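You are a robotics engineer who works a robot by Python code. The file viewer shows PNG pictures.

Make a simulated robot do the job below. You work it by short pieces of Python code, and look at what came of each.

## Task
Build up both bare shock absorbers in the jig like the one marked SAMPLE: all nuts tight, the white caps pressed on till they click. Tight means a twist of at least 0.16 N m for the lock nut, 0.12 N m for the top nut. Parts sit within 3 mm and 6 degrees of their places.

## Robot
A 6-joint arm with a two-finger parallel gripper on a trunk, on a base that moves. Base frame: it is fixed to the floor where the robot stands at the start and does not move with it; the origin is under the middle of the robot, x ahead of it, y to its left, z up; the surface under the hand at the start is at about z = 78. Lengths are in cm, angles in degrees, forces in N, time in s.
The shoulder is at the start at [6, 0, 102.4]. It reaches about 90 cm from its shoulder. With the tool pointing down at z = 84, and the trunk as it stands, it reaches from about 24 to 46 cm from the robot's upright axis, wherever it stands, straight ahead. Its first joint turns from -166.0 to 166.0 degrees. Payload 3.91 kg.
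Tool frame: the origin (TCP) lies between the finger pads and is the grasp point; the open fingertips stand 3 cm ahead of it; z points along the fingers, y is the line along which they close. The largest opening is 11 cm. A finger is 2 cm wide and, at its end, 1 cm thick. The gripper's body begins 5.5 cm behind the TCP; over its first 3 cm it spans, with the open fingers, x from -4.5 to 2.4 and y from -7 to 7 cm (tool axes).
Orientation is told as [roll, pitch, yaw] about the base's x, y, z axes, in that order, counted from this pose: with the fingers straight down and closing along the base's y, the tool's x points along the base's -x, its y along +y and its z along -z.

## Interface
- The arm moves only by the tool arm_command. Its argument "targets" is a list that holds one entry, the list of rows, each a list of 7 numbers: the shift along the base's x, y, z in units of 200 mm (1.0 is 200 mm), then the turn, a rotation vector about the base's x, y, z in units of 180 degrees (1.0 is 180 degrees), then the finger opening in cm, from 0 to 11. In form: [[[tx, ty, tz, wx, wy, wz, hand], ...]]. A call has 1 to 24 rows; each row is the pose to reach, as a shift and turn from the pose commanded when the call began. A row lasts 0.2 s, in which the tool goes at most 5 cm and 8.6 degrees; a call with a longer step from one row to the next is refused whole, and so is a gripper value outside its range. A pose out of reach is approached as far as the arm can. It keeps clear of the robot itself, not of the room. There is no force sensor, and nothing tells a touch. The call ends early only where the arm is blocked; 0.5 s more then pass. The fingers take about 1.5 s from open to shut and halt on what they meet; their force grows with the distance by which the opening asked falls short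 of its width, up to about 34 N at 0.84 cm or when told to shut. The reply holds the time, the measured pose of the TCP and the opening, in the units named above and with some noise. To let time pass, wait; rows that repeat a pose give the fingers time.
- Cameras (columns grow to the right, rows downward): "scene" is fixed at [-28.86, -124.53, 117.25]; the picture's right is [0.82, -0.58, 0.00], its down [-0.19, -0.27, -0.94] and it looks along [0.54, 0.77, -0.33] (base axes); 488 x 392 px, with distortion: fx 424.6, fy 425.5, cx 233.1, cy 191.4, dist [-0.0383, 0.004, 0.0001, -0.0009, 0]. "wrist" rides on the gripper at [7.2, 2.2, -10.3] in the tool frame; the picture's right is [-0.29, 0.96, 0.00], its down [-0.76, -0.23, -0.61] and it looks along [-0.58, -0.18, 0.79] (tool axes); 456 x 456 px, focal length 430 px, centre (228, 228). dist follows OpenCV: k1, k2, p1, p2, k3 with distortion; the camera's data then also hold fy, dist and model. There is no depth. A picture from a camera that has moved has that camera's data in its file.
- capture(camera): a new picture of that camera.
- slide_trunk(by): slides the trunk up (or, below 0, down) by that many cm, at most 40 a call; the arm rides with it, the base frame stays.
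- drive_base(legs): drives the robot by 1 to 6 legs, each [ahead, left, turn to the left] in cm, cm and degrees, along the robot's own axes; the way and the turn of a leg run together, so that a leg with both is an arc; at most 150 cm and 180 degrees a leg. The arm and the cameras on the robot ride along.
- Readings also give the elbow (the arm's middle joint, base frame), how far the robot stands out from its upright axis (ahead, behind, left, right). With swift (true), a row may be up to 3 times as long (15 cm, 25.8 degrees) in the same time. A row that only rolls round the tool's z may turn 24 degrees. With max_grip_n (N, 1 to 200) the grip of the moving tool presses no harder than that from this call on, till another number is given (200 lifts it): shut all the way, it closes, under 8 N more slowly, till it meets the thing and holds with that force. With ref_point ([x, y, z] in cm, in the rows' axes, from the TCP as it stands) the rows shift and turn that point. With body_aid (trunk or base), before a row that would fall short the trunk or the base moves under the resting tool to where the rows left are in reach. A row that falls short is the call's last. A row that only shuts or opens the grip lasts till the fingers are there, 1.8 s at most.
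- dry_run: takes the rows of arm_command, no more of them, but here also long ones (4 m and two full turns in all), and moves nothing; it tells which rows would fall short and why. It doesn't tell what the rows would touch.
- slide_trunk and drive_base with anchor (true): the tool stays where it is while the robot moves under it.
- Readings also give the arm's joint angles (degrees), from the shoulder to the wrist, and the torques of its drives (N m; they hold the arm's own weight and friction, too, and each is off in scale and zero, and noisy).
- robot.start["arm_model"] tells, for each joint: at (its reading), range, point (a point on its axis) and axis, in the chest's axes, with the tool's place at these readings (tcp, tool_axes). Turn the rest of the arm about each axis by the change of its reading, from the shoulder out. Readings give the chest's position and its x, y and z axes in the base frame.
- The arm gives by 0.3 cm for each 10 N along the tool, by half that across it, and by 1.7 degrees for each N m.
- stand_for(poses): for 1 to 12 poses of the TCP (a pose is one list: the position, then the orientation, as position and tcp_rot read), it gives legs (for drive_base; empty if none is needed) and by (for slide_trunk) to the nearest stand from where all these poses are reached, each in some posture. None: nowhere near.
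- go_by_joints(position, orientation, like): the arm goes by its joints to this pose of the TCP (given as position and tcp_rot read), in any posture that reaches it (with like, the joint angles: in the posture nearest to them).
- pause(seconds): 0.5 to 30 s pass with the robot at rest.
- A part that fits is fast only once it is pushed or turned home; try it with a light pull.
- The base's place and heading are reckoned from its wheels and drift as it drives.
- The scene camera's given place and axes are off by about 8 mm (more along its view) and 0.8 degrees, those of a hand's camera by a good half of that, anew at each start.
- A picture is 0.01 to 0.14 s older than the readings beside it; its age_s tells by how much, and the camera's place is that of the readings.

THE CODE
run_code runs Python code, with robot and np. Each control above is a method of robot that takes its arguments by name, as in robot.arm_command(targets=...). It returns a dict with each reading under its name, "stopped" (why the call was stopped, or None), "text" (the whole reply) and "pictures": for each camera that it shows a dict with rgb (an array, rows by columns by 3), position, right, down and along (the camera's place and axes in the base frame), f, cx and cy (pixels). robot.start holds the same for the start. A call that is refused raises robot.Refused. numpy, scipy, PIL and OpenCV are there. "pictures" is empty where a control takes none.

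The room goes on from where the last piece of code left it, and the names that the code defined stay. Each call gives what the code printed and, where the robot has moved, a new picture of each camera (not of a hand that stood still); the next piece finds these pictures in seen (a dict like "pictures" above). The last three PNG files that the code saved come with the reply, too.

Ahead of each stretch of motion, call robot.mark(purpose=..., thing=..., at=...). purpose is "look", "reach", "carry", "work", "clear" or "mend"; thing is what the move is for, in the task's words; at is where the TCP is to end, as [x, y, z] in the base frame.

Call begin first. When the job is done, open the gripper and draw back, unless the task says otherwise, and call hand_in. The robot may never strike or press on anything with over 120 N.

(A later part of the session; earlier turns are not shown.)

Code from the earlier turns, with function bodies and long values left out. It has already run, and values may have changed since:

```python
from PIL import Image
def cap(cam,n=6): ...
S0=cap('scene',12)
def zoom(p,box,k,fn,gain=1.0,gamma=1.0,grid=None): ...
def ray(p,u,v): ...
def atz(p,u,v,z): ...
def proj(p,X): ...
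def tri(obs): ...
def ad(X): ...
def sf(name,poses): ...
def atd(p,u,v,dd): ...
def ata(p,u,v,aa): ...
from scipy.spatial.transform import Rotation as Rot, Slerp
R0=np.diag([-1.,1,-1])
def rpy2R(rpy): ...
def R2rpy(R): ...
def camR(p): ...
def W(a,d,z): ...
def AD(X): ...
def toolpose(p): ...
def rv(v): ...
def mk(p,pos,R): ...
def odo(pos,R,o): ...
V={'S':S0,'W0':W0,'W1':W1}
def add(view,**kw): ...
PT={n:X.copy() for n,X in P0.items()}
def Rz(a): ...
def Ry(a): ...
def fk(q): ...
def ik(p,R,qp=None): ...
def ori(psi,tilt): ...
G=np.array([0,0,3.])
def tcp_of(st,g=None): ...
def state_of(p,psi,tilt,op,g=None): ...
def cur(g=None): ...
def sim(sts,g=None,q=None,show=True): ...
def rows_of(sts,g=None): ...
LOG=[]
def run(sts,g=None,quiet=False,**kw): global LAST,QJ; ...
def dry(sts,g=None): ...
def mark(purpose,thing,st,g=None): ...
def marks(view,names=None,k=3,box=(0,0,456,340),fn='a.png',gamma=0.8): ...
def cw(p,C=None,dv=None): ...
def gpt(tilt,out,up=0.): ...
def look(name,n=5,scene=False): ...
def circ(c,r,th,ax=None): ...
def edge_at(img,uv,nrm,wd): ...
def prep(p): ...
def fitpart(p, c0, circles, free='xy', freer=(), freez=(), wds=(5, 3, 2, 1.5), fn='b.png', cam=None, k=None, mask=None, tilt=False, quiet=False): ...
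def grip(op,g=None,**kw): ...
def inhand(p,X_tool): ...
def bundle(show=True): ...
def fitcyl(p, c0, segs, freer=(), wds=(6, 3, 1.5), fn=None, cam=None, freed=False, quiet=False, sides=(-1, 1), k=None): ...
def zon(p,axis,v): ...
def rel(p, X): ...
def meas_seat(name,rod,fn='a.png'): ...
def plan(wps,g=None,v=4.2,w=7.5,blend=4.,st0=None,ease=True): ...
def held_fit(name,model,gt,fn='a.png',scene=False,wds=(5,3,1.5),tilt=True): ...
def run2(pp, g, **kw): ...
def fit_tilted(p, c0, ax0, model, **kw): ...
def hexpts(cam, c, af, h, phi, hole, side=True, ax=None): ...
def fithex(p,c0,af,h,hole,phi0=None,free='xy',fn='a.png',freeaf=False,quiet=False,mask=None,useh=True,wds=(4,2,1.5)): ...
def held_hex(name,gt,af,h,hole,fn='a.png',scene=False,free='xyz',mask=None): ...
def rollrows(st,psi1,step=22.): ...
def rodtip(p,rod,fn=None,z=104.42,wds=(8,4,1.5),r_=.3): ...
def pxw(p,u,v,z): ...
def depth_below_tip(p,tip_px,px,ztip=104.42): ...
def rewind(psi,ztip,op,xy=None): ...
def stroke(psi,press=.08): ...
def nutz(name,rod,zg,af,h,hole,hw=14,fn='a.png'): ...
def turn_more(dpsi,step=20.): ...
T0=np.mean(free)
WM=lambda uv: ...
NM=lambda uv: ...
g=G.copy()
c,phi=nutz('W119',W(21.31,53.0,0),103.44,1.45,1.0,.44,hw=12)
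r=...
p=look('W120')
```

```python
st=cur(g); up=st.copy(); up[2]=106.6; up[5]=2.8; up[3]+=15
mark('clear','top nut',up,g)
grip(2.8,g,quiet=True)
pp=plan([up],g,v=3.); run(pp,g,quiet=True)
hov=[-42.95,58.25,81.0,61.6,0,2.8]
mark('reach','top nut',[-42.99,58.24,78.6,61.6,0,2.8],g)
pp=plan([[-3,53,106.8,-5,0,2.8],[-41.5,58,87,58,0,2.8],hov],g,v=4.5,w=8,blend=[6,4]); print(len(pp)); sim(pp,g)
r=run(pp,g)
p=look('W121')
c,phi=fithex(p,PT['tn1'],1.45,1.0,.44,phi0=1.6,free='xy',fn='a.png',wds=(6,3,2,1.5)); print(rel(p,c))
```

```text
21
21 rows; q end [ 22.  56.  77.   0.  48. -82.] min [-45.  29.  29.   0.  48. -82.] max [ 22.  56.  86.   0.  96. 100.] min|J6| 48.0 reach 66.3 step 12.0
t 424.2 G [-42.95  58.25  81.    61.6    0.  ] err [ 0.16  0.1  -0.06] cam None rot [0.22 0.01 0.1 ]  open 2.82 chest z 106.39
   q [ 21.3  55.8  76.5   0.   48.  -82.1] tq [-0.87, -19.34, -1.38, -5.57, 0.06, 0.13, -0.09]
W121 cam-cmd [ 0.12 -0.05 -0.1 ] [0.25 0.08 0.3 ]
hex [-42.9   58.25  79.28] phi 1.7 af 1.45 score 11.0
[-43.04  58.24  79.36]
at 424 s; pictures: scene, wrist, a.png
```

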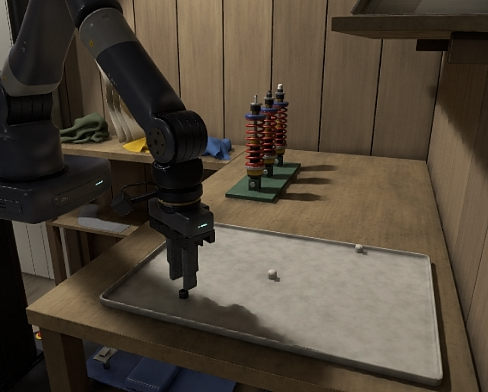

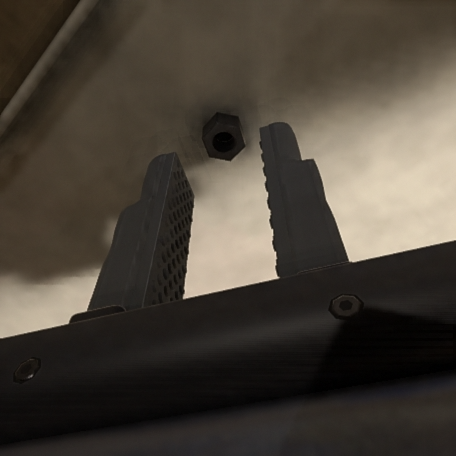

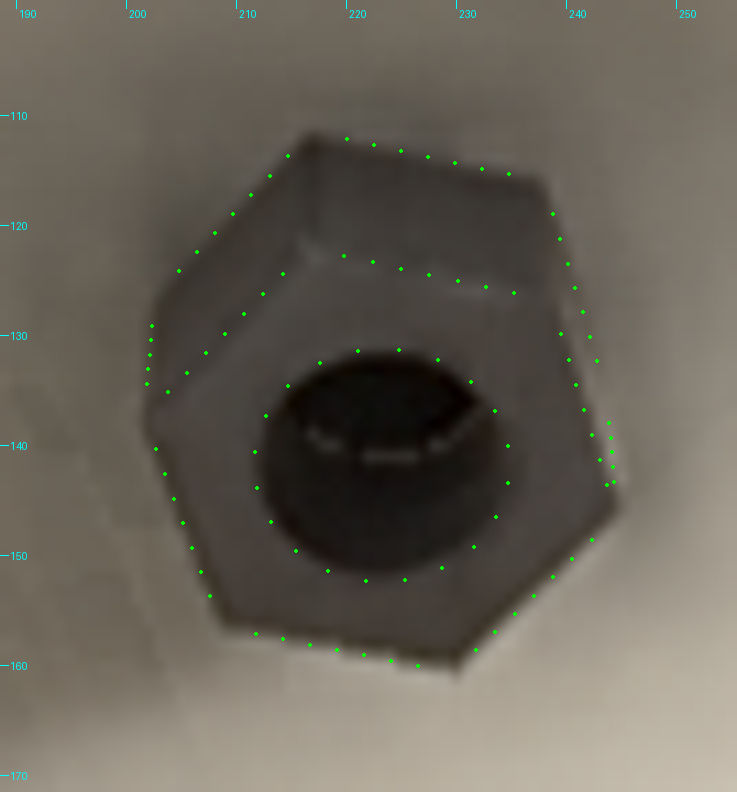

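```python
pp=[[-43.0,58.25,z,61.6,0,2.8] for z in (80.3,79.4,78.85,78.62)]
r=run(pp,g,quiet=True)
r=grip(0,g,max_grip_n=20)
gt=np.array([0,0,2.34])
p,c,x=held_hex('W122',gt,1.45,1.0,.44,fn='a.png',free='xy',mask=lambda uv:(uv[:,0]>200)&(uv[:,0]<238))
assert 1.25<r['opening']<1.5
g=np.array([x[0],0.,2.34]); s0=cur(g); print(s0)
pp=plan([[s0[0]+.3,s0[1],86,66,0,0],[-10,55,108.5,160,0,0],[8.84,53.2,108.2,190,0,0],[8.84,53.2,106.5,190,0,0]],g,v=4.5,w=8,blend=[4,6,.8]); sim(pp,g)
mark('carry','top nut',[8.84,53.2,103.85,190,0,0],g)
r=run(pp,g)
p,c,x=held_hex('W123',g,1.45,1.0,.44,fn='b.png',free='xy',mask=NM); t_,R_=p['tool']
zoom(p,(150,40,300,200),5,'c.png',gamma=.7,grid=10)
```

```text
t 426.5 G [-43.    58.25  78.62  61.6    0.  ] err [-0.1   0.1  -0.01] cam None rot [-0.14  0.04 -0.  ]  open 1.44 chest z 106.39
   q [ 21.5  58.5  76.3   0.1  45.1 -82.3] tq [-0.08, -18.26, -1.43, -5.47, -0.01, 0.23, -0.2]
W122 cam-cmd [-0.01  0.04  0.03] [-0.24  0.03  0.16]
hex [-42.99  58.34  79.29] phi 0.6 af 1.45 score 7.0
in tool [-0.06  0.02  2.34] rel phi -1.0
[-42.94  58.28  79.28  61.6    0.     0.  ]
21 rows; q end [ -37.   41.   55.    0.   84. -152.] min [ -37.   28.   54.   -0.   47. -152.] max [ 22.  57.  83.   0.  86. -83.] min|J6| 47.0 reach 59.7 step 5.0
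t 431.7 G [  8.84  53.2  106.5  190.     0.  ] err [ 0.1  -0.03  0.06] cam None rot [ 0.16 -0.23 -0.2 ]  open 1.44 chest z 106.4
   q [ -37.4   41.    55.    -0.1   84.2 -151.5] tq [-0.57, -18.22, -1.4, -8.49, 0.14, 0.18, -0.2]
W123 cam-cmd [ 0.12  0.03 -0.  ] [ 0.16 -0.26 -0.18]
hex [  8.93  53.19 106.53] phi 10.4 af 1.45 score 6.7
in tool [-0.07  0.01  2.34] rel phi 0.4
at 432 s; pictures: scene, wrist, a.png, b.png, c.png
```

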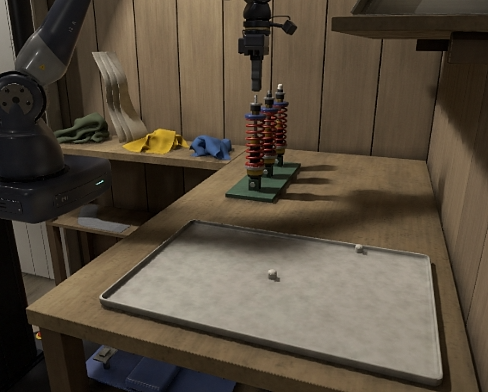

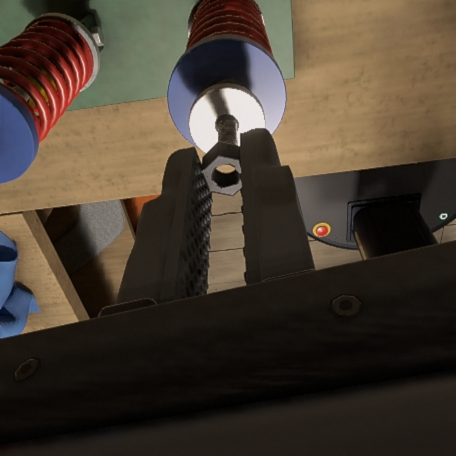

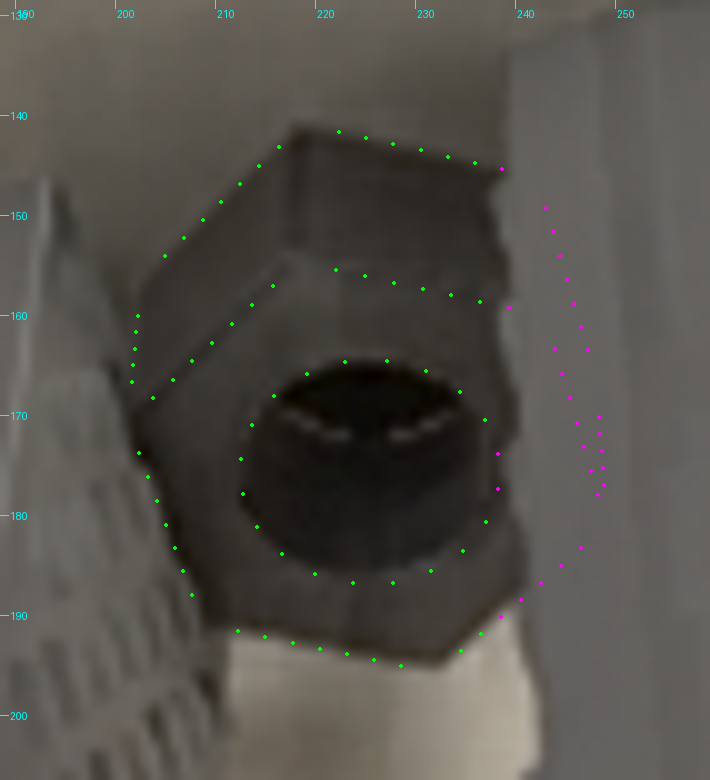

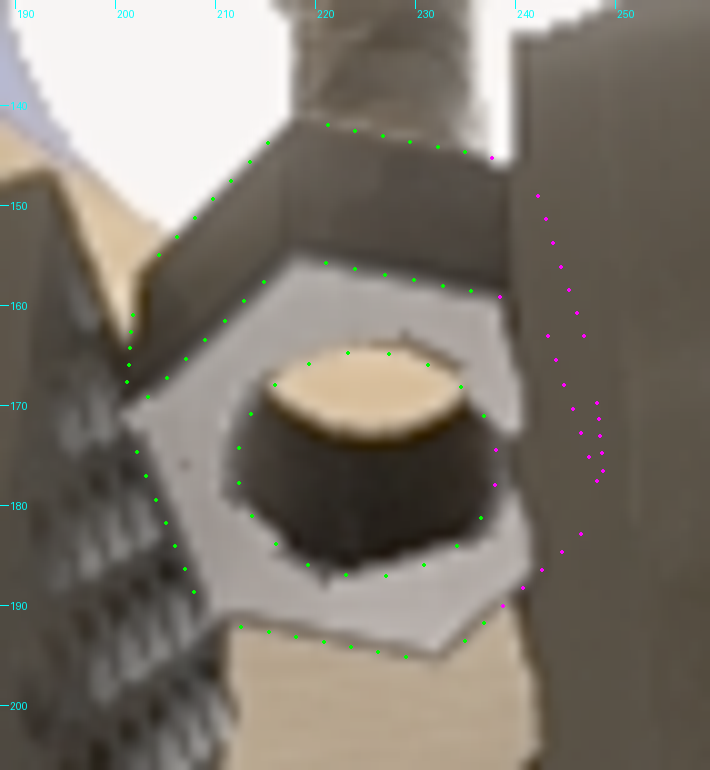

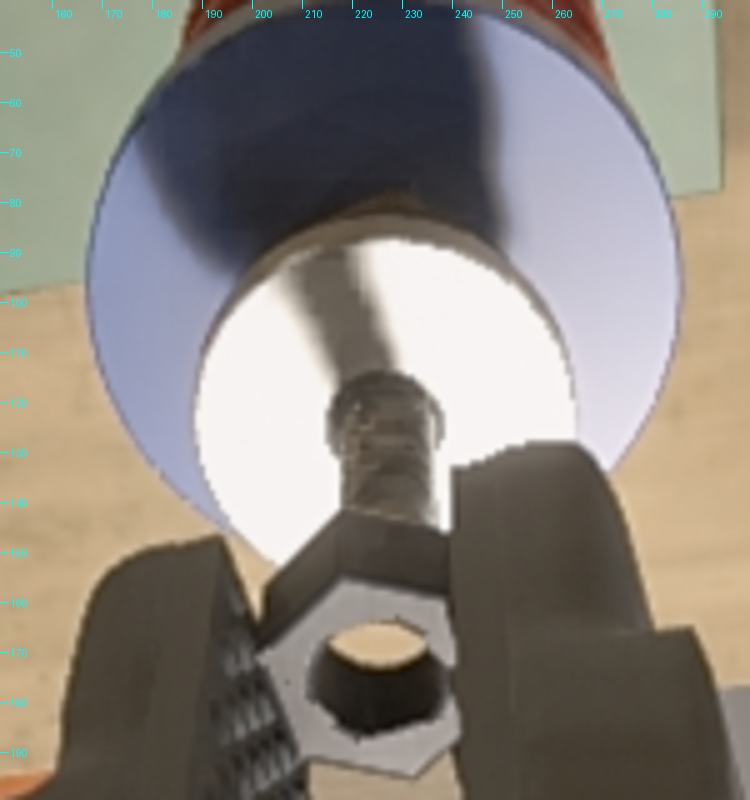

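```python
cam=cw(p)
cc,n=fitcyl(p,W(8.83,53.2,0),[(.37,102.6,103.8)],freer=(0,),fn='a.png')
c0=atz(cam,226.5,123,102.38)
cwsh,_,_,_=fitpart(p,c0,[(1.58,0,-135,135),(1.6,-.37,-50,50)],free='xy',fn='b.png',wds=(2,1.5,1.2),mask=lambda uv:(uv[:,1]<127)|((uv[:,0]<205)&(uv[:,1]<150)))
print('hole',AD(c0),'nut',AD(c))
```

```text
cyl [ 8.87 53.2 ] normal [-0.99 -0.11] shift [-0.04  0.  ] r [np.float64(0.357)] res 0.14
fit [  8.87  53.16 102.38] r [1.58 1.6 ] dz [ 0.   -0.37] tilt(a,d)  med res 0.33 n 54 px [226.63 124.95]
hole [  8.86  53.25 102.38] nut [  8.93  53.19 106.53]
at 432 s; pictures: a.png, b.png
```

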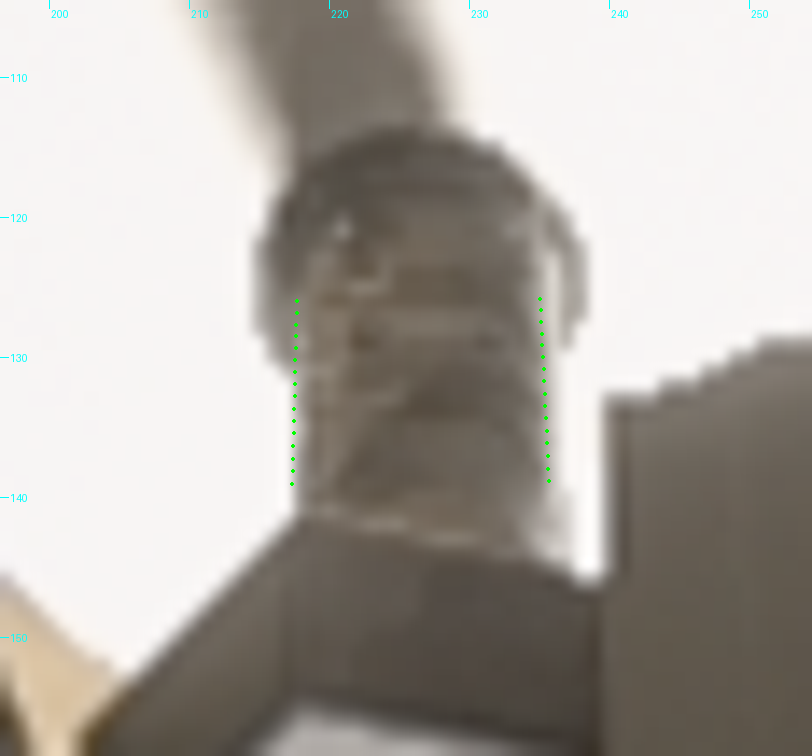

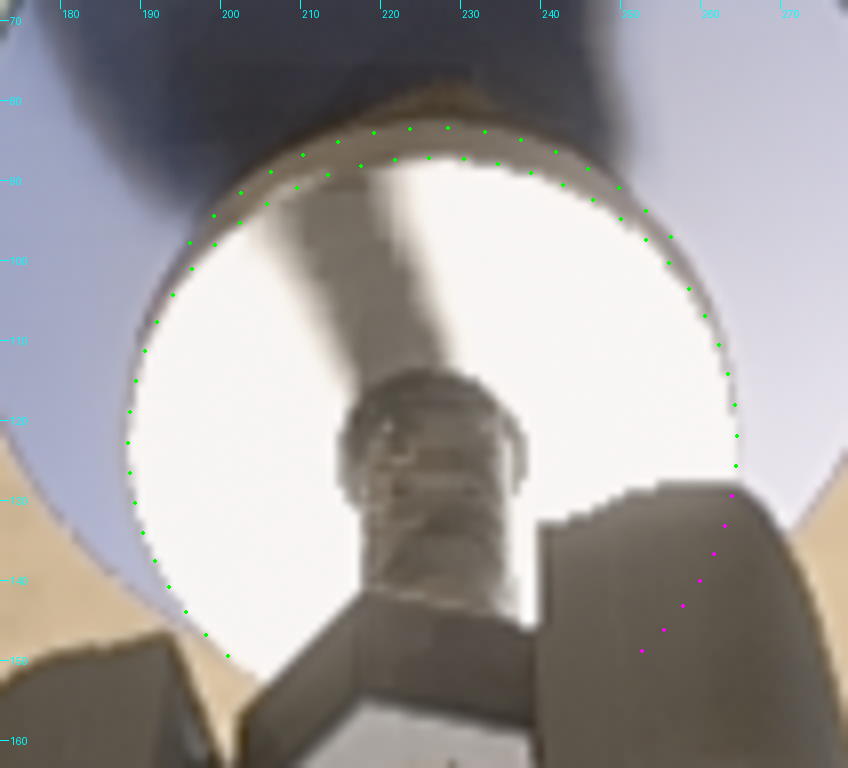

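```python
r=run([[8.79,53.18,z,190,0,0] for z in (106.1,105.75,105.5,105.3,105.1,104.95)],g)
assert r['joint torques'][1]<-16.3 and LOG[-1]['e'][2]<.25
r=run([[8.8,53.18,z,190,0,0] for z in (104.6,104.2,103.95,103.8)],g)
p=look('W124'); t_,R_=p['tool']; print(AD(t_+R_@g))
zoom(p,(170,100,280,220),7,'c.png',gamma=.6,grid=10)
```

```text
t 433.3 G [  8.79  53.18 104.95 190.     0.  ] err [-0.05  0.03  0.01] cam None rot [ 0.24 -0.35 -0.2 ]  open 1.44 chest z 106.39
   q [ -37.3   41.5   56.9   -0.1   81.9 -151.6] tq [-0.62, -18.09, -1.48, -8.11, 0.09, 0.08, -0.18]
t 434.2 G [  8.8   53.18 103.8  190.     0.  ] err [-0.03 -0.09  0.2 ] cam None rot [ 0.06 -0.21 -0.2 ]  open 1.44 chest z 106.4
   q [ -37.3   41.7   58.1   -0.1   80.2 -151.6] tq [-0.75, -15.52, -1.55, -6.01, 0.32, 0.46, -0.17]
W124 cam-cmd [ 0.03 -0.12  0.05] [-0.08 -0.12 -0.06]
[  8.79  53.07 103.92]
at 434 s; pictures: scene, wrist, c.png
```

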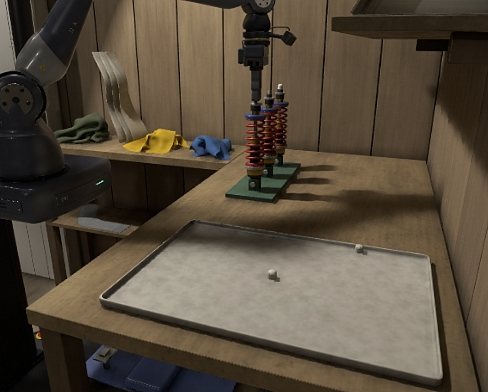

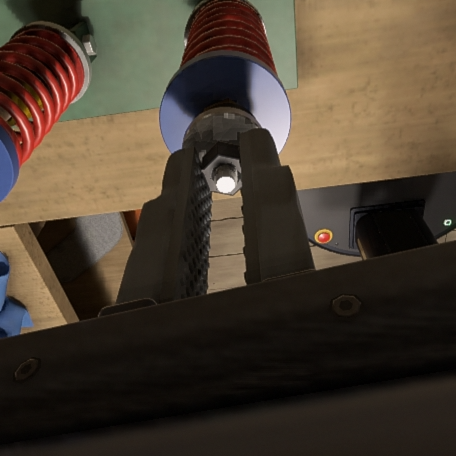

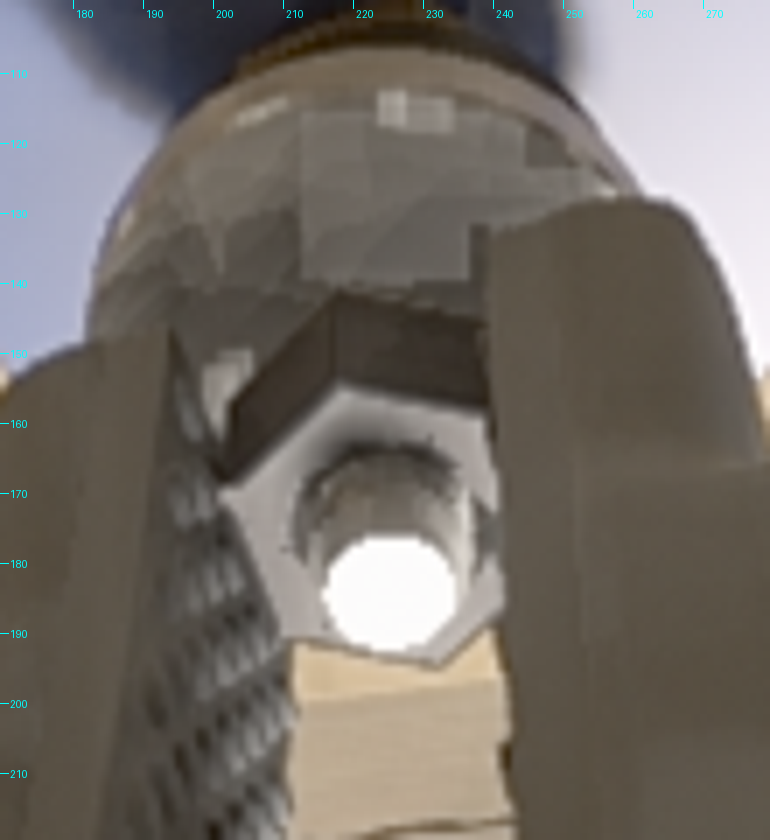

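```python
g=G.copy(); st=cur(g); print(st)
mark('work','top nut',[8.84,53.2,102.75,-80,0,0],g)
f=np.array([8.83,53.21,st[2]-.02,183,0,0])
r=run(np.vstack([[f],rollrows(f,-110,23.5)]),g,max_grip_n=200)
r=rewind(190,103.15,2.4)
c,phi=nutz('W125',W(8.83,53.15,0),103.78,1.45,1.0,.44,hw=12)
```

```text
[  8.81  53.24 103.14 190.     0.     0.  ]
t 437.5 G [   8.83   53.21  103.12 -110.      0.  ] err [ 0.06 -0.04  0.04] cam None rot [ 0.16 -0.15 -0.3 ]  open 1.41 chest z 106.4
   q [-37.3  41.8  58.2   0.1  80.1 148.5] tq [-0.72, -16.96, -1.2, -7.27, 0.03, 0.13, -0.19]
W125 cam-cmd [ 0.08 -0.22 -0.04] [-0.06 -0.12  0.38]
tip in tool [-0.01 -0.04  1.74] px [223.26 184.45] world off [ 0.04 -0.02]
hex [  8.87  53.03 103.77] phi 10.0 af 1.45 score 6.9
at 441 s; pictures: scene, wrist, a.png
```

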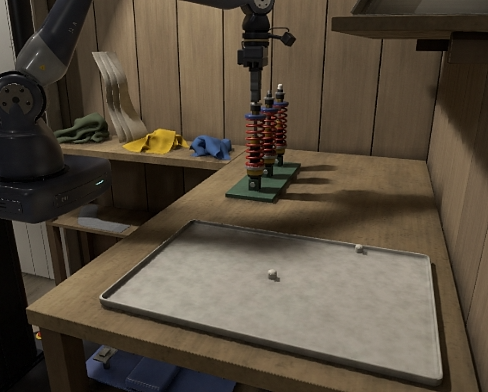

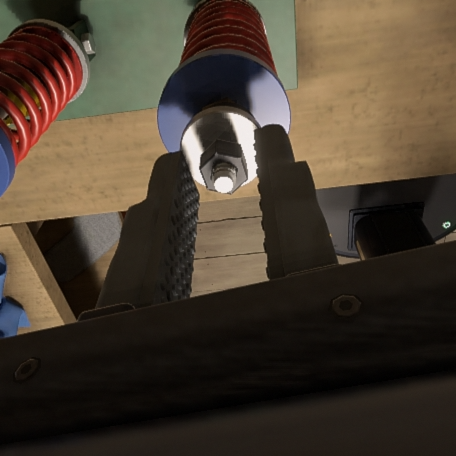

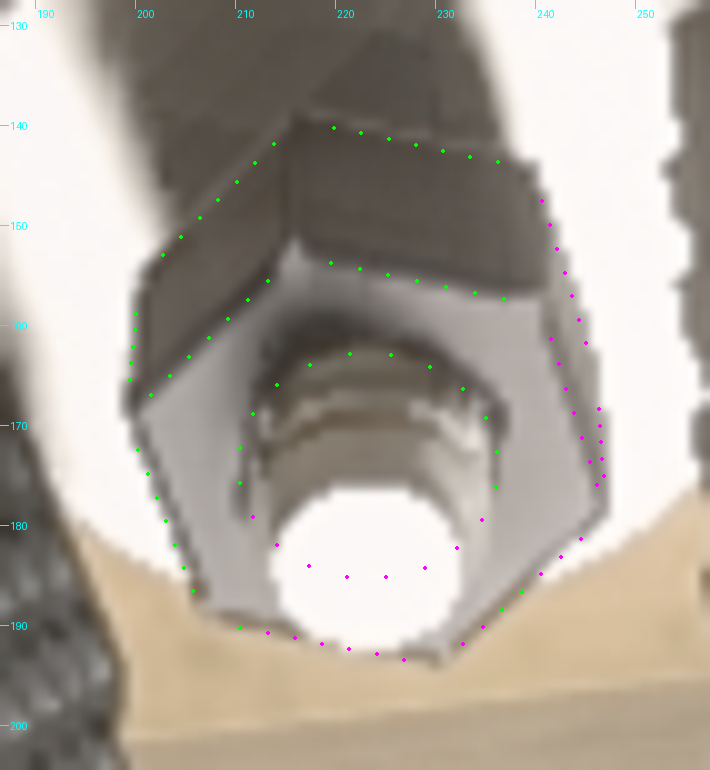

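```python
for k,(zt,zg) in enumerate([(103.05,103.66),(102.95,103.55),(102.85,103.45)]):
    r=stroke(-110)
    assert r['joint torques'][6]-T0<.2 and r['opening']<1.5
    r=rewind(190,zt,2.4)
    c,phi=nutz('W%d'%(126+k),W(8.85,53.1,0),zg,1.45,1.0,.44,hw=12)
    assert abs((phi-10+30)%60-30)<8
```

```text
t 445.1 G [   8.83   53.21  103.07 -110.      0.  ] err [-0.12  0.1   0.01] cam None rot [ 0.19  0.07 -0.2 ]  open 1.45 chest z 106.39
   q [-37.2  41.7  58.6   0.3  79.8 148.2] tq [-2.06, -18.4, -1.55, -8.18, 0.46, -0.18, -0.17]
W126 cam-cmd [ 0.06  0.   -0.14] [ 0.28 -0.09  0.34]
tip in tool [0.04 0.07 1.43] px [225.96 187.43] world off [-0.06  0.05]
hex [  8.79  53.23 103.68] phi 10.2 af 1.45 score 6.3
t 452.6 G [   8.83   53.21  102.97 -110.      0.  ] err [-0.02 -0.06 -0.05] cam None rot [ 0.29 -0.21 -0.2 ]  open 1.43 chest z 106.39
   q [-37.4  42.   58.4  -0.1  79.9 148.4] tq [-1.69, -19.71, -1.1, -9.27, 0.7, -0.27, -0.1]
W127 cam-cmd [-0.02 -0.06  0.01] [0.21 0.1  0.2 ]
tip in tool [-0.05  0.01  1.59] px [225.21 187.48] world off [-0.02 -0.05]
hex [  8.81  53.12 103.53] phi 10.5 af 1.45 score 6.3
t 460.5 G [   8.83   53.21  102.87 -110.      0.  ] err [-0.06  0.06  0.08] cam None rot [ 0.16 -0.15 -0.1 ]  open 1.38 chest z 106.4
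   q [-37.3  41.9  58.6   0.1  79.7 148.3] tq [-0.53, -16.55, -1.33, -7.26, 0.03, 0.19, -0.1]
W128 cam-cmd [ 0.08 -0.14 -0.02] [ 0.11 -0.22  0.17]
tip in tool [0.01 0.08 1.42] px [226.59 188.23] world off [-0.07  0.02]
hex [  8.84  53.11 103.45] phi 10.1 af 1.45 score 5.6
at 464 s; pictures: scene, wrist, a.png
```

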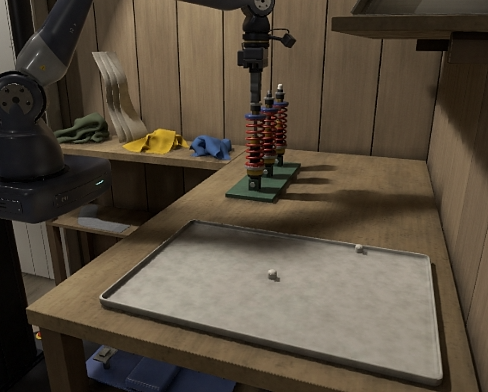

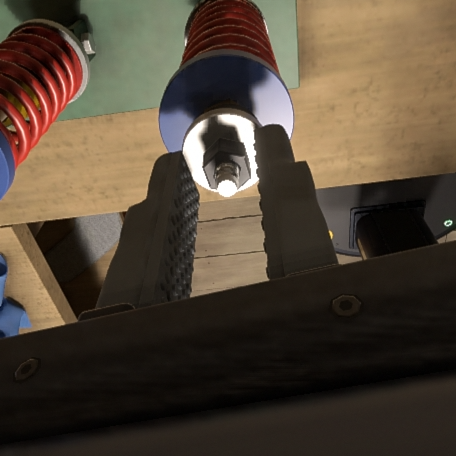

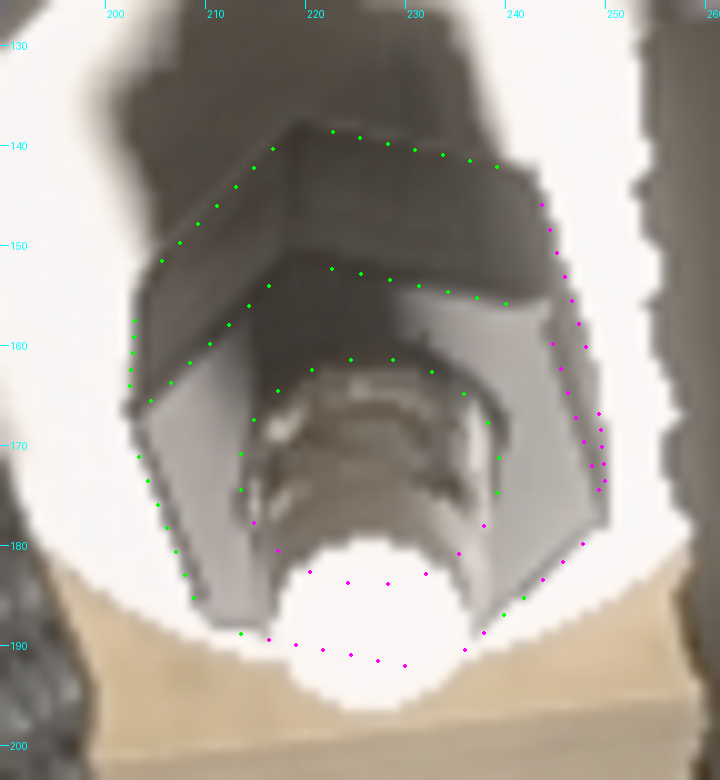

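```python
r=stroke(-50)
for dp in (16,12,10,10,10):
    if r['joint torques'][6]-T0>.3: break
    r=turn_more(dp)
p=look('W129',scene=True); zoom(p,(180,110,270,210),8,'c.png',gamma=.5,grid=10)
zoom(V['SW129'],(240,78,296,130),14,'b.png',gamma=.7,grid=10)
```

```text
t 467.6 G [  8.83  53.21 102.77 -50.     0.  ] err [-0.12  0.13 -0.04] cam None rot [ 0.15 -0.13 -0.3 ]  open 1.42 chest z 106.4
   q [-37.2  42.   58.6   0.1  79.6  88.4] tq [-2.02, -17.77, -1.2, -8.34, 0.55, 0.1, -0.06]
psi -66.0 J7 104.1 lag 0.1 T7 0.01 T2 -17.68 open 1.42 ez -0.04
psi -78.0 J7 115.6 lag 0.6 T7 0.17 T2 -16.61 open 1.43 ez -0.04
W129 cam-cmd [-0.04 -0.    0.03] [ 0.27 -0.08  0.58]
at 469 s; pictures: scene, wrist, c.png, b.png
```

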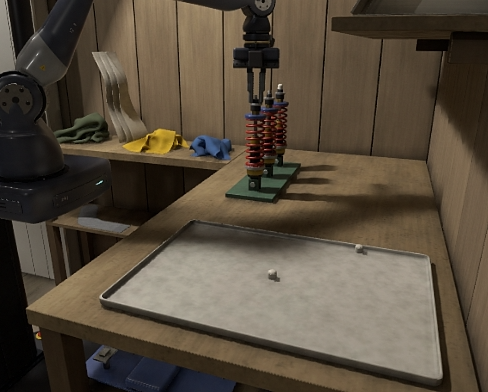

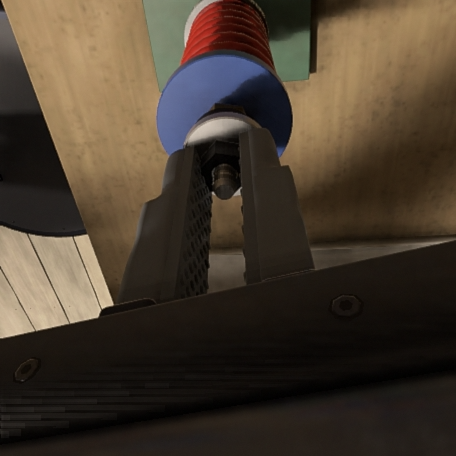

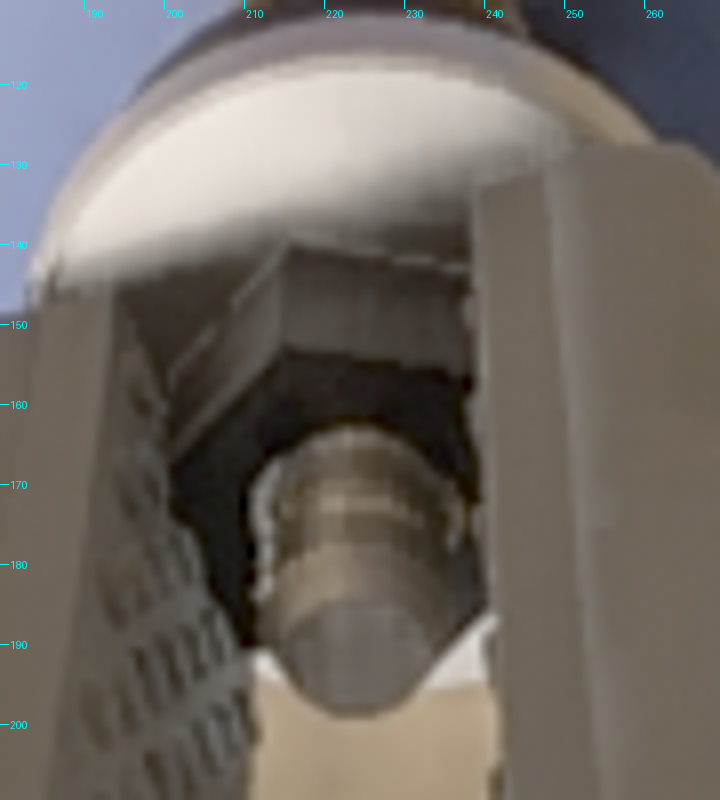

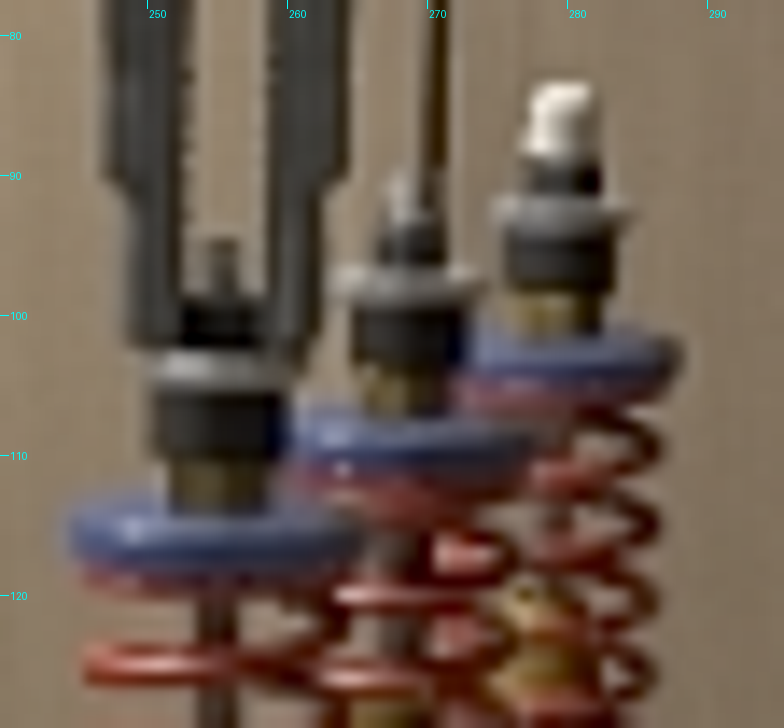

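```python
p=V['W95']; cam=cw(p)
zoom(p,(360,20,456,200),5,'a.png',gamma=.9,grid=10)
zoom(V['W96'],(380,80,456,240),5,'b.png',gamma=.9,grid=10)
CAP=[(.75,0,0,360)]
cc2,rs,zs,px=fitpart(p,atz(cam,417,100,79.4),[(.75,0,-100,100),(.75,-1.1,-70,70)],free='xy',freer=(0,1),fn='c.png',wds=(3,2,1.5))
for u,vv in ((449,60),(446,100),(443,140),(440,200)):
    print(u,vv,AD(atz(cam,u,vv,79.2)))
for u,vv in ((438,60),(434,130),(430,200)):
    print(u,vv,AD(atz(cam,u,vv,78.3)))
```

```text
fit [-16.95  83.26  79.4 ] r [0.77 0.68] dz [ 0.  -1.1] tilt(a,d)  med res 0.2 n 56 px [416.47  99.54]
449 60 [-15.85  82.15  79.2 ]
446 100 [-15.81  83.8   79.2 ]
443 140 [-15.77  85.73  79.2 ]
440 200 [-15.62  89.41  79.2 ]
438 60 [-15.85  82.65  78.3 ]
434 130 [-15.78  85.91  78.3 ]
430 200 [-15.69  90.35  78.3 ]
at 469 s; pictures: a.png, b.png, c.png
```

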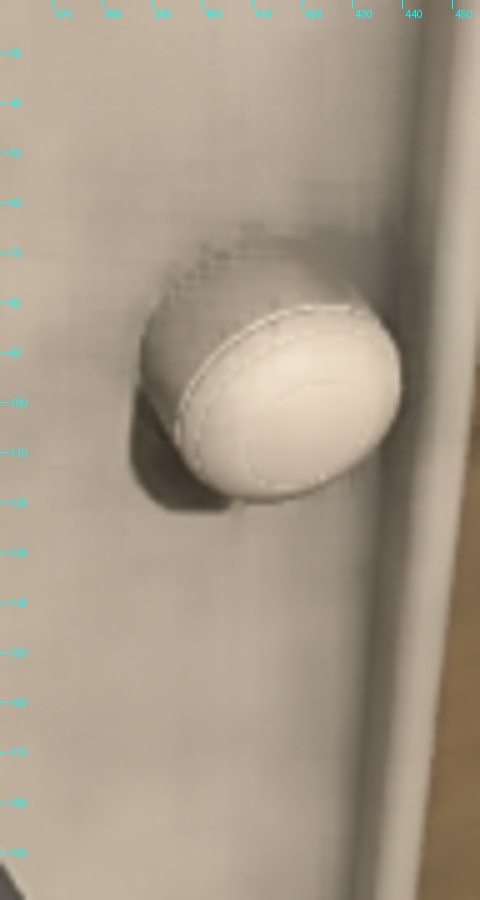

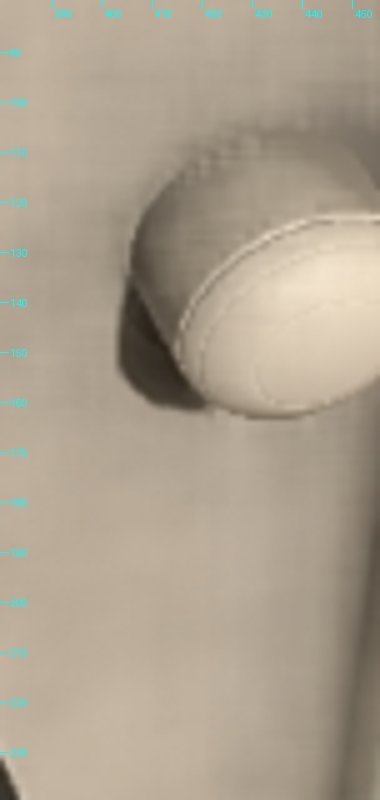

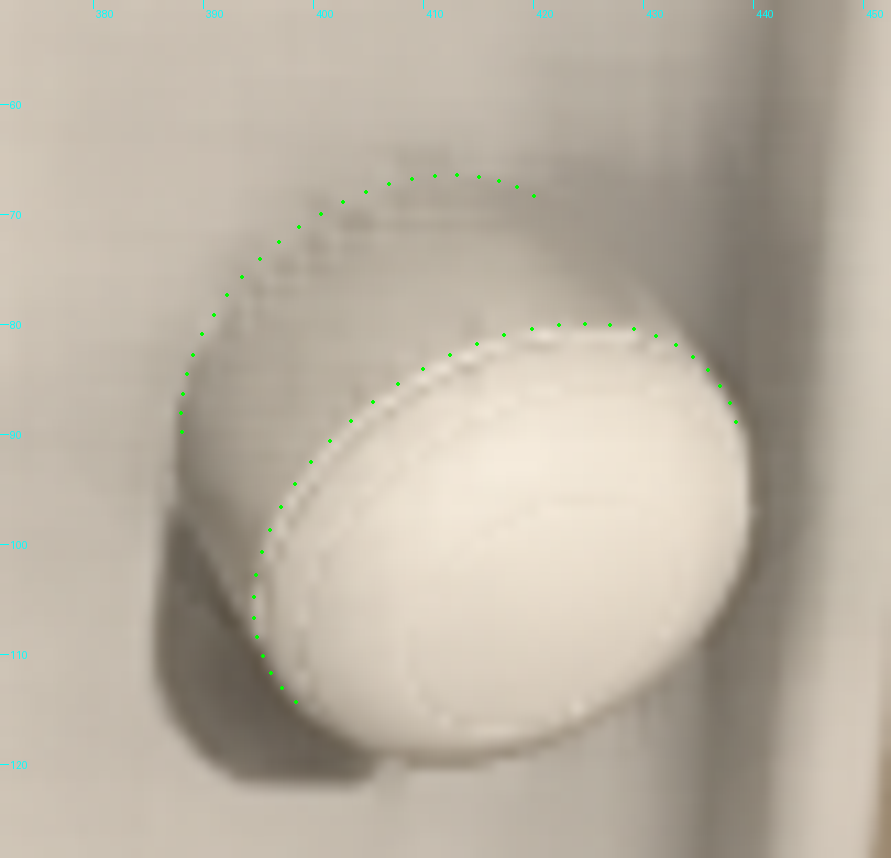

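```python
print(LAST['text'])
print({k:v for k,v in LAST.items() if k not in('pictures','text')})
print('chest',AD(np.array(LAST['chest position'])))
def rpy_of(st): 
    R=ori(st[3],st[4]); return Rot.from_matrix(R@R0.T).as_euler('xyz',degrees=True)
poses=[]
for st in ([-17.3,83.25,78.5,91.8,0,2.6],[-17.3,83.25,84,91.8,0,2.6],[21.3,53.05,107,91.8,0,0],[8.8,53.2,103.5,91.8,0,0],[-32.3,70.15,78.5,0,0,2.6]):
    poses.append(list(tcp_of(st,G)[0].round(2))+list(rpy_of(st).round(1)))
print(poses)
print(robot.stand_for(poses=[[float(x) for x in q] for q in poses]))
Image.fromarray(np.clip(V['SW129']['rgb'],0,255).astype(np.uint8)).resize((976,784),Image.BICUBIC).point(lambda v:255*(v/255)**.6).save('a.png')
zoom(V['W129'],(0,0,456,456),2,'b.png',gamma=.6,grid=50)
zoom(V['W128'],(0,0,456,456),2,'c.png',gamma=.6,grid=50)
```

```text
t: 468.7
position: [37.73, -38.66, 105.73]
tcp_rot: [-0.3, -0.1, -132.5]
opening: 1.43
joint angles: [-37.3, 42.1, 0.0, 58.5, 0.1, 79.7, 115.6]
joint torques: [-0.89, -16.61, -1.48, -8.82, 0.62, -0.71, 0.17]
elbow: [6.83, -29.46, 135.54]
joints allow a turn about the tool's z of: [50.0, -280.0]
trunk travel left (down, up): [-50.4, 8.6]
robot x, y, heading: [-17.93, -17.89, -54.0]
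stands out: [55.5, 29.6, 43.3, 29.6]
chest position: [-17.97, -17.9, 106.4]
chest axes: [[0.5857, -0.8105, -0.0005], [0.8105, 0.5857, -0.0008], [0.001, 0.0001, 1.0]]
{'stopped': None, 't': 468.7, 'position': [37.73, -38.66, 105.73], 'tcp_rot': [-0.3, -0.1, -132.5], 'opening': 1.43, 'joint angles': [-37.3, 42.1, 0.0, 58.5, 0.1, 79.7, 115.6], 'joint torques': [-0.89, -16.61, -1.48, -8.82, 0.62, -0.71, 0.17], 'elbow': [6.83, -29.46, 135.54], "joints allow a turn about the tool's z of": [50.0, -280.0], 'trunk travel left (down, up)': [-50.4, 8.6], 'robot x, y, heading': [-17.93, -17.89, -54.0], 'stands out': [55.5, 29.6, 43.3, 29.6], 'chest position': [-17.97, -17.9, 106.4], 'chest axes': [[0.5857, -0.8105, -0.0005], [0.8105, 0.5857, -0.0008], [0.001, 0.0001, 1.0]]}
chest [-24.99   4.36 106.4 ]
[[np.float64(33.58), np.float64(-78.12), np.float64(81.5), np.float64(0.0), np.float64(0.0), np.float64(36.8)], [np.float64(33.58), np.float64(-78.12), np.float64(87.0), np.float64(0.0), np.float64(0.0), np.float64(36.8)], [np.float64(47.88), np.float64(-31.24), np.float64(110.0), np.float64(0.0), np.float64(0.0), np.float64(36.8)], [np.float64(37.72), np.float64(-38.53), np.float64(106.5), np.float64(0.0), np.float64(0.0), np.float64(36.8)], [np.float64(13.78), np.float64(-75.99), np.float64(81.5), np.float64(0.0), np.float64(0.0), np.float64(-55.0)]]
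{'stopped': None, 'text': 'legs: None\nby: None', 'legs': None, 'by': None, 'pictures': {}}
at 469 s; pictures: scene, wrist, a.png, b.png, c.png
```

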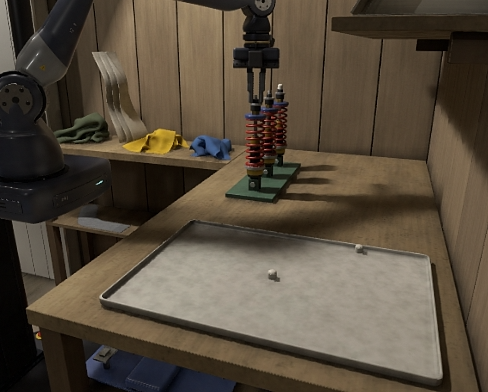

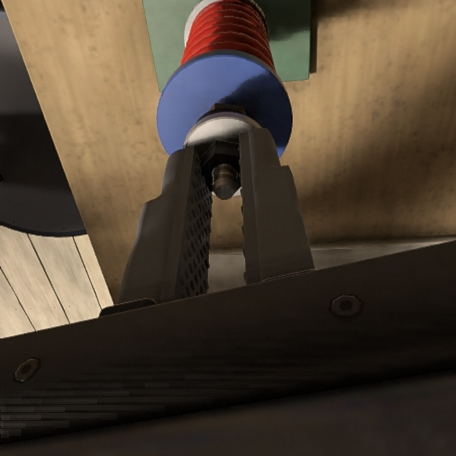

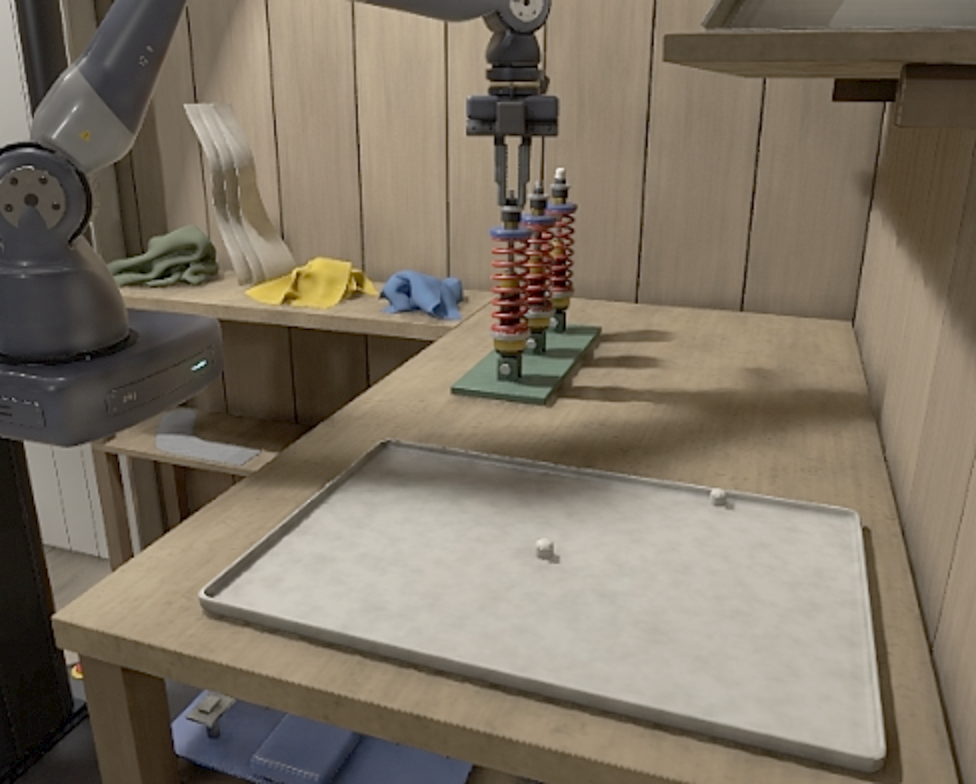

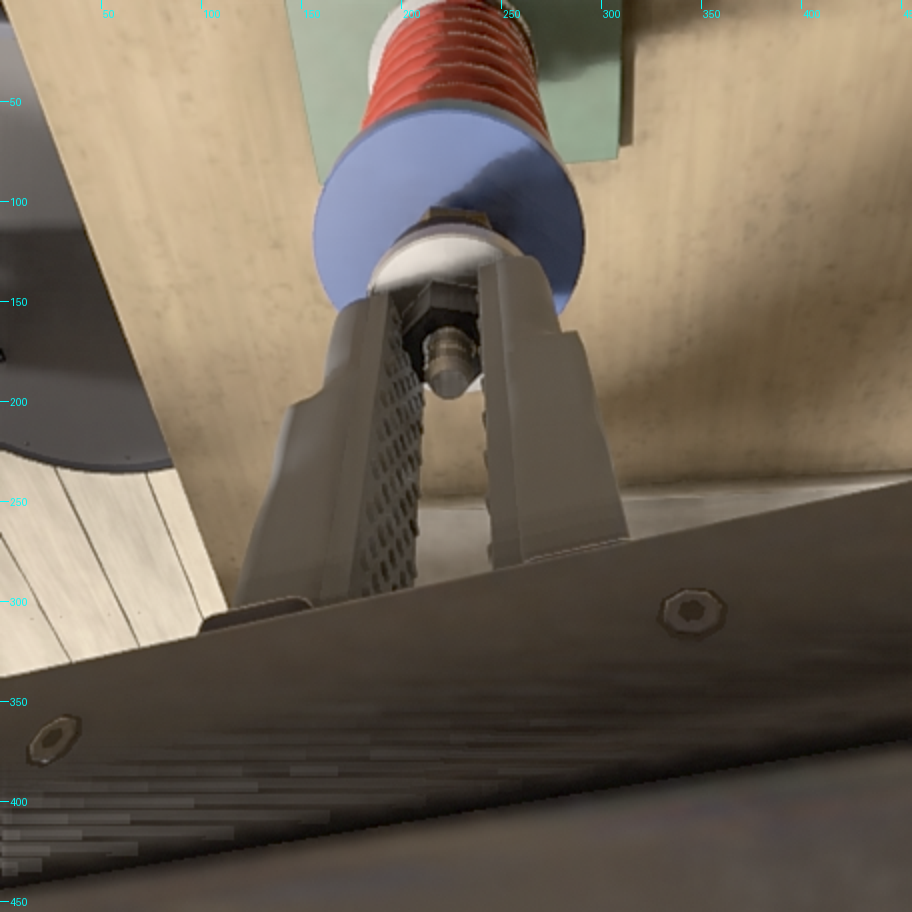

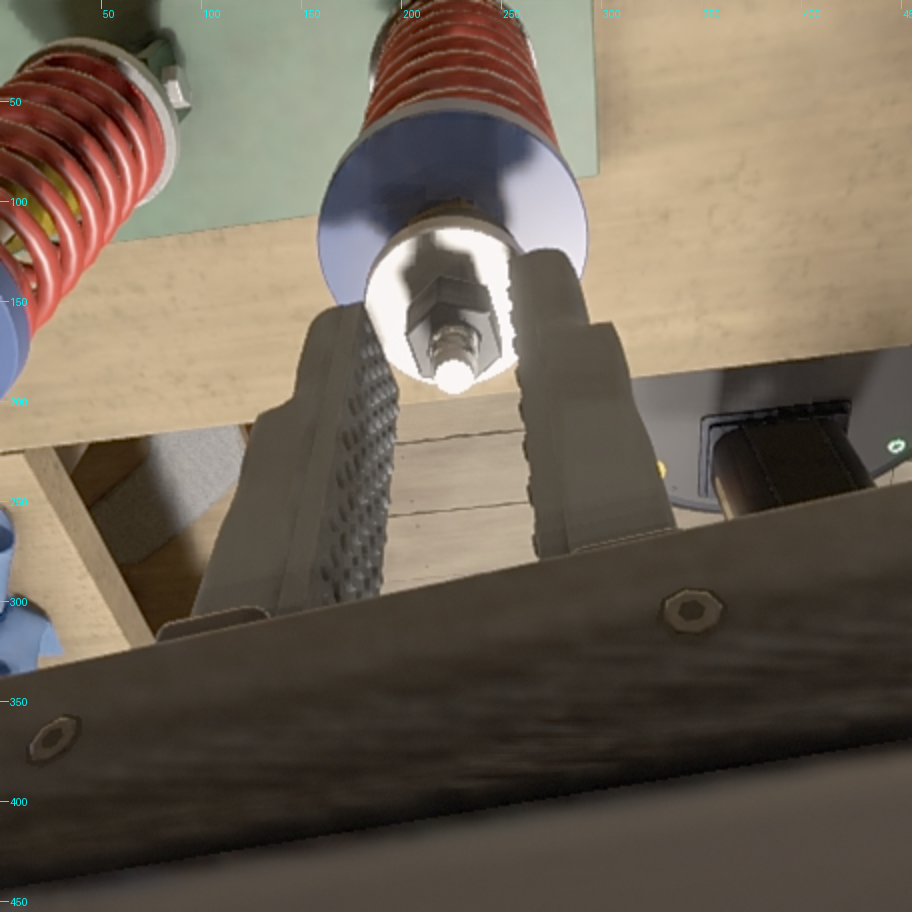

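```python
ps=V['SW129']; print(ps.keys())
try: cs=cw(ps)
except Exception as e: print('cw',e); cs=ps
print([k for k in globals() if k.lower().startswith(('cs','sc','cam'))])
for nm,(u,vv) in dict(corner=(27,309),edge=(125,238),edge2=(210,178)).items(): print(nm,AD(atz(ps,u,vv,77.9)))
cam=cw(V['W129']); print([AD(atz(cam,u,vv,77.9)) for u,vv in ((0,5),(85,233),(113,300))])
for q in ([poses[0]],[poses[0],poses[1]]):
    print(robot.stand_for(poses=[[float(x) for x in k] for k in q])['text'])
for tl,ps_ in ((0,-88),(10,0),(12,0)):
    st=[-17.3,83.25,78.5,ps_,tl,2.6]; q=list(tcp_of(st,G)[0].round(2))+list(rpy_of(st).round(1)); print(tl,ps_,robot.stand_for(poses=[[float(x) for x in q]])['text'])
zoom(ps,(0,290,260,392),4,'a.png',gamma=.5,grid=20)
zoom(S0 if isinstance(S0,dict) else ps,(0,0,488,392),2,'b.png',gamma=.5,grid=50)
zoom(V['W114'],(0,130,456,340),2,'c.png',gamma=.5,grid=50)
```

```text
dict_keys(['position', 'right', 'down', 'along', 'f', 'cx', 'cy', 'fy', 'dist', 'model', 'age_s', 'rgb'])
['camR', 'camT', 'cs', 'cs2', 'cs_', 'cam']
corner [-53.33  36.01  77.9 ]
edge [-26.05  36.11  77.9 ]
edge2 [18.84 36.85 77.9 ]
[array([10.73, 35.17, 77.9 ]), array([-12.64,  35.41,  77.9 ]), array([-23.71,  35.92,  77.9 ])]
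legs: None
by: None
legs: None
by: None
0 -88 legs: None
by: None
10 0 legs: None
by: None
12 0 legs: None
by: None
at 469 s; pictures: scene, wrist, a.png, b.png, c.png
```

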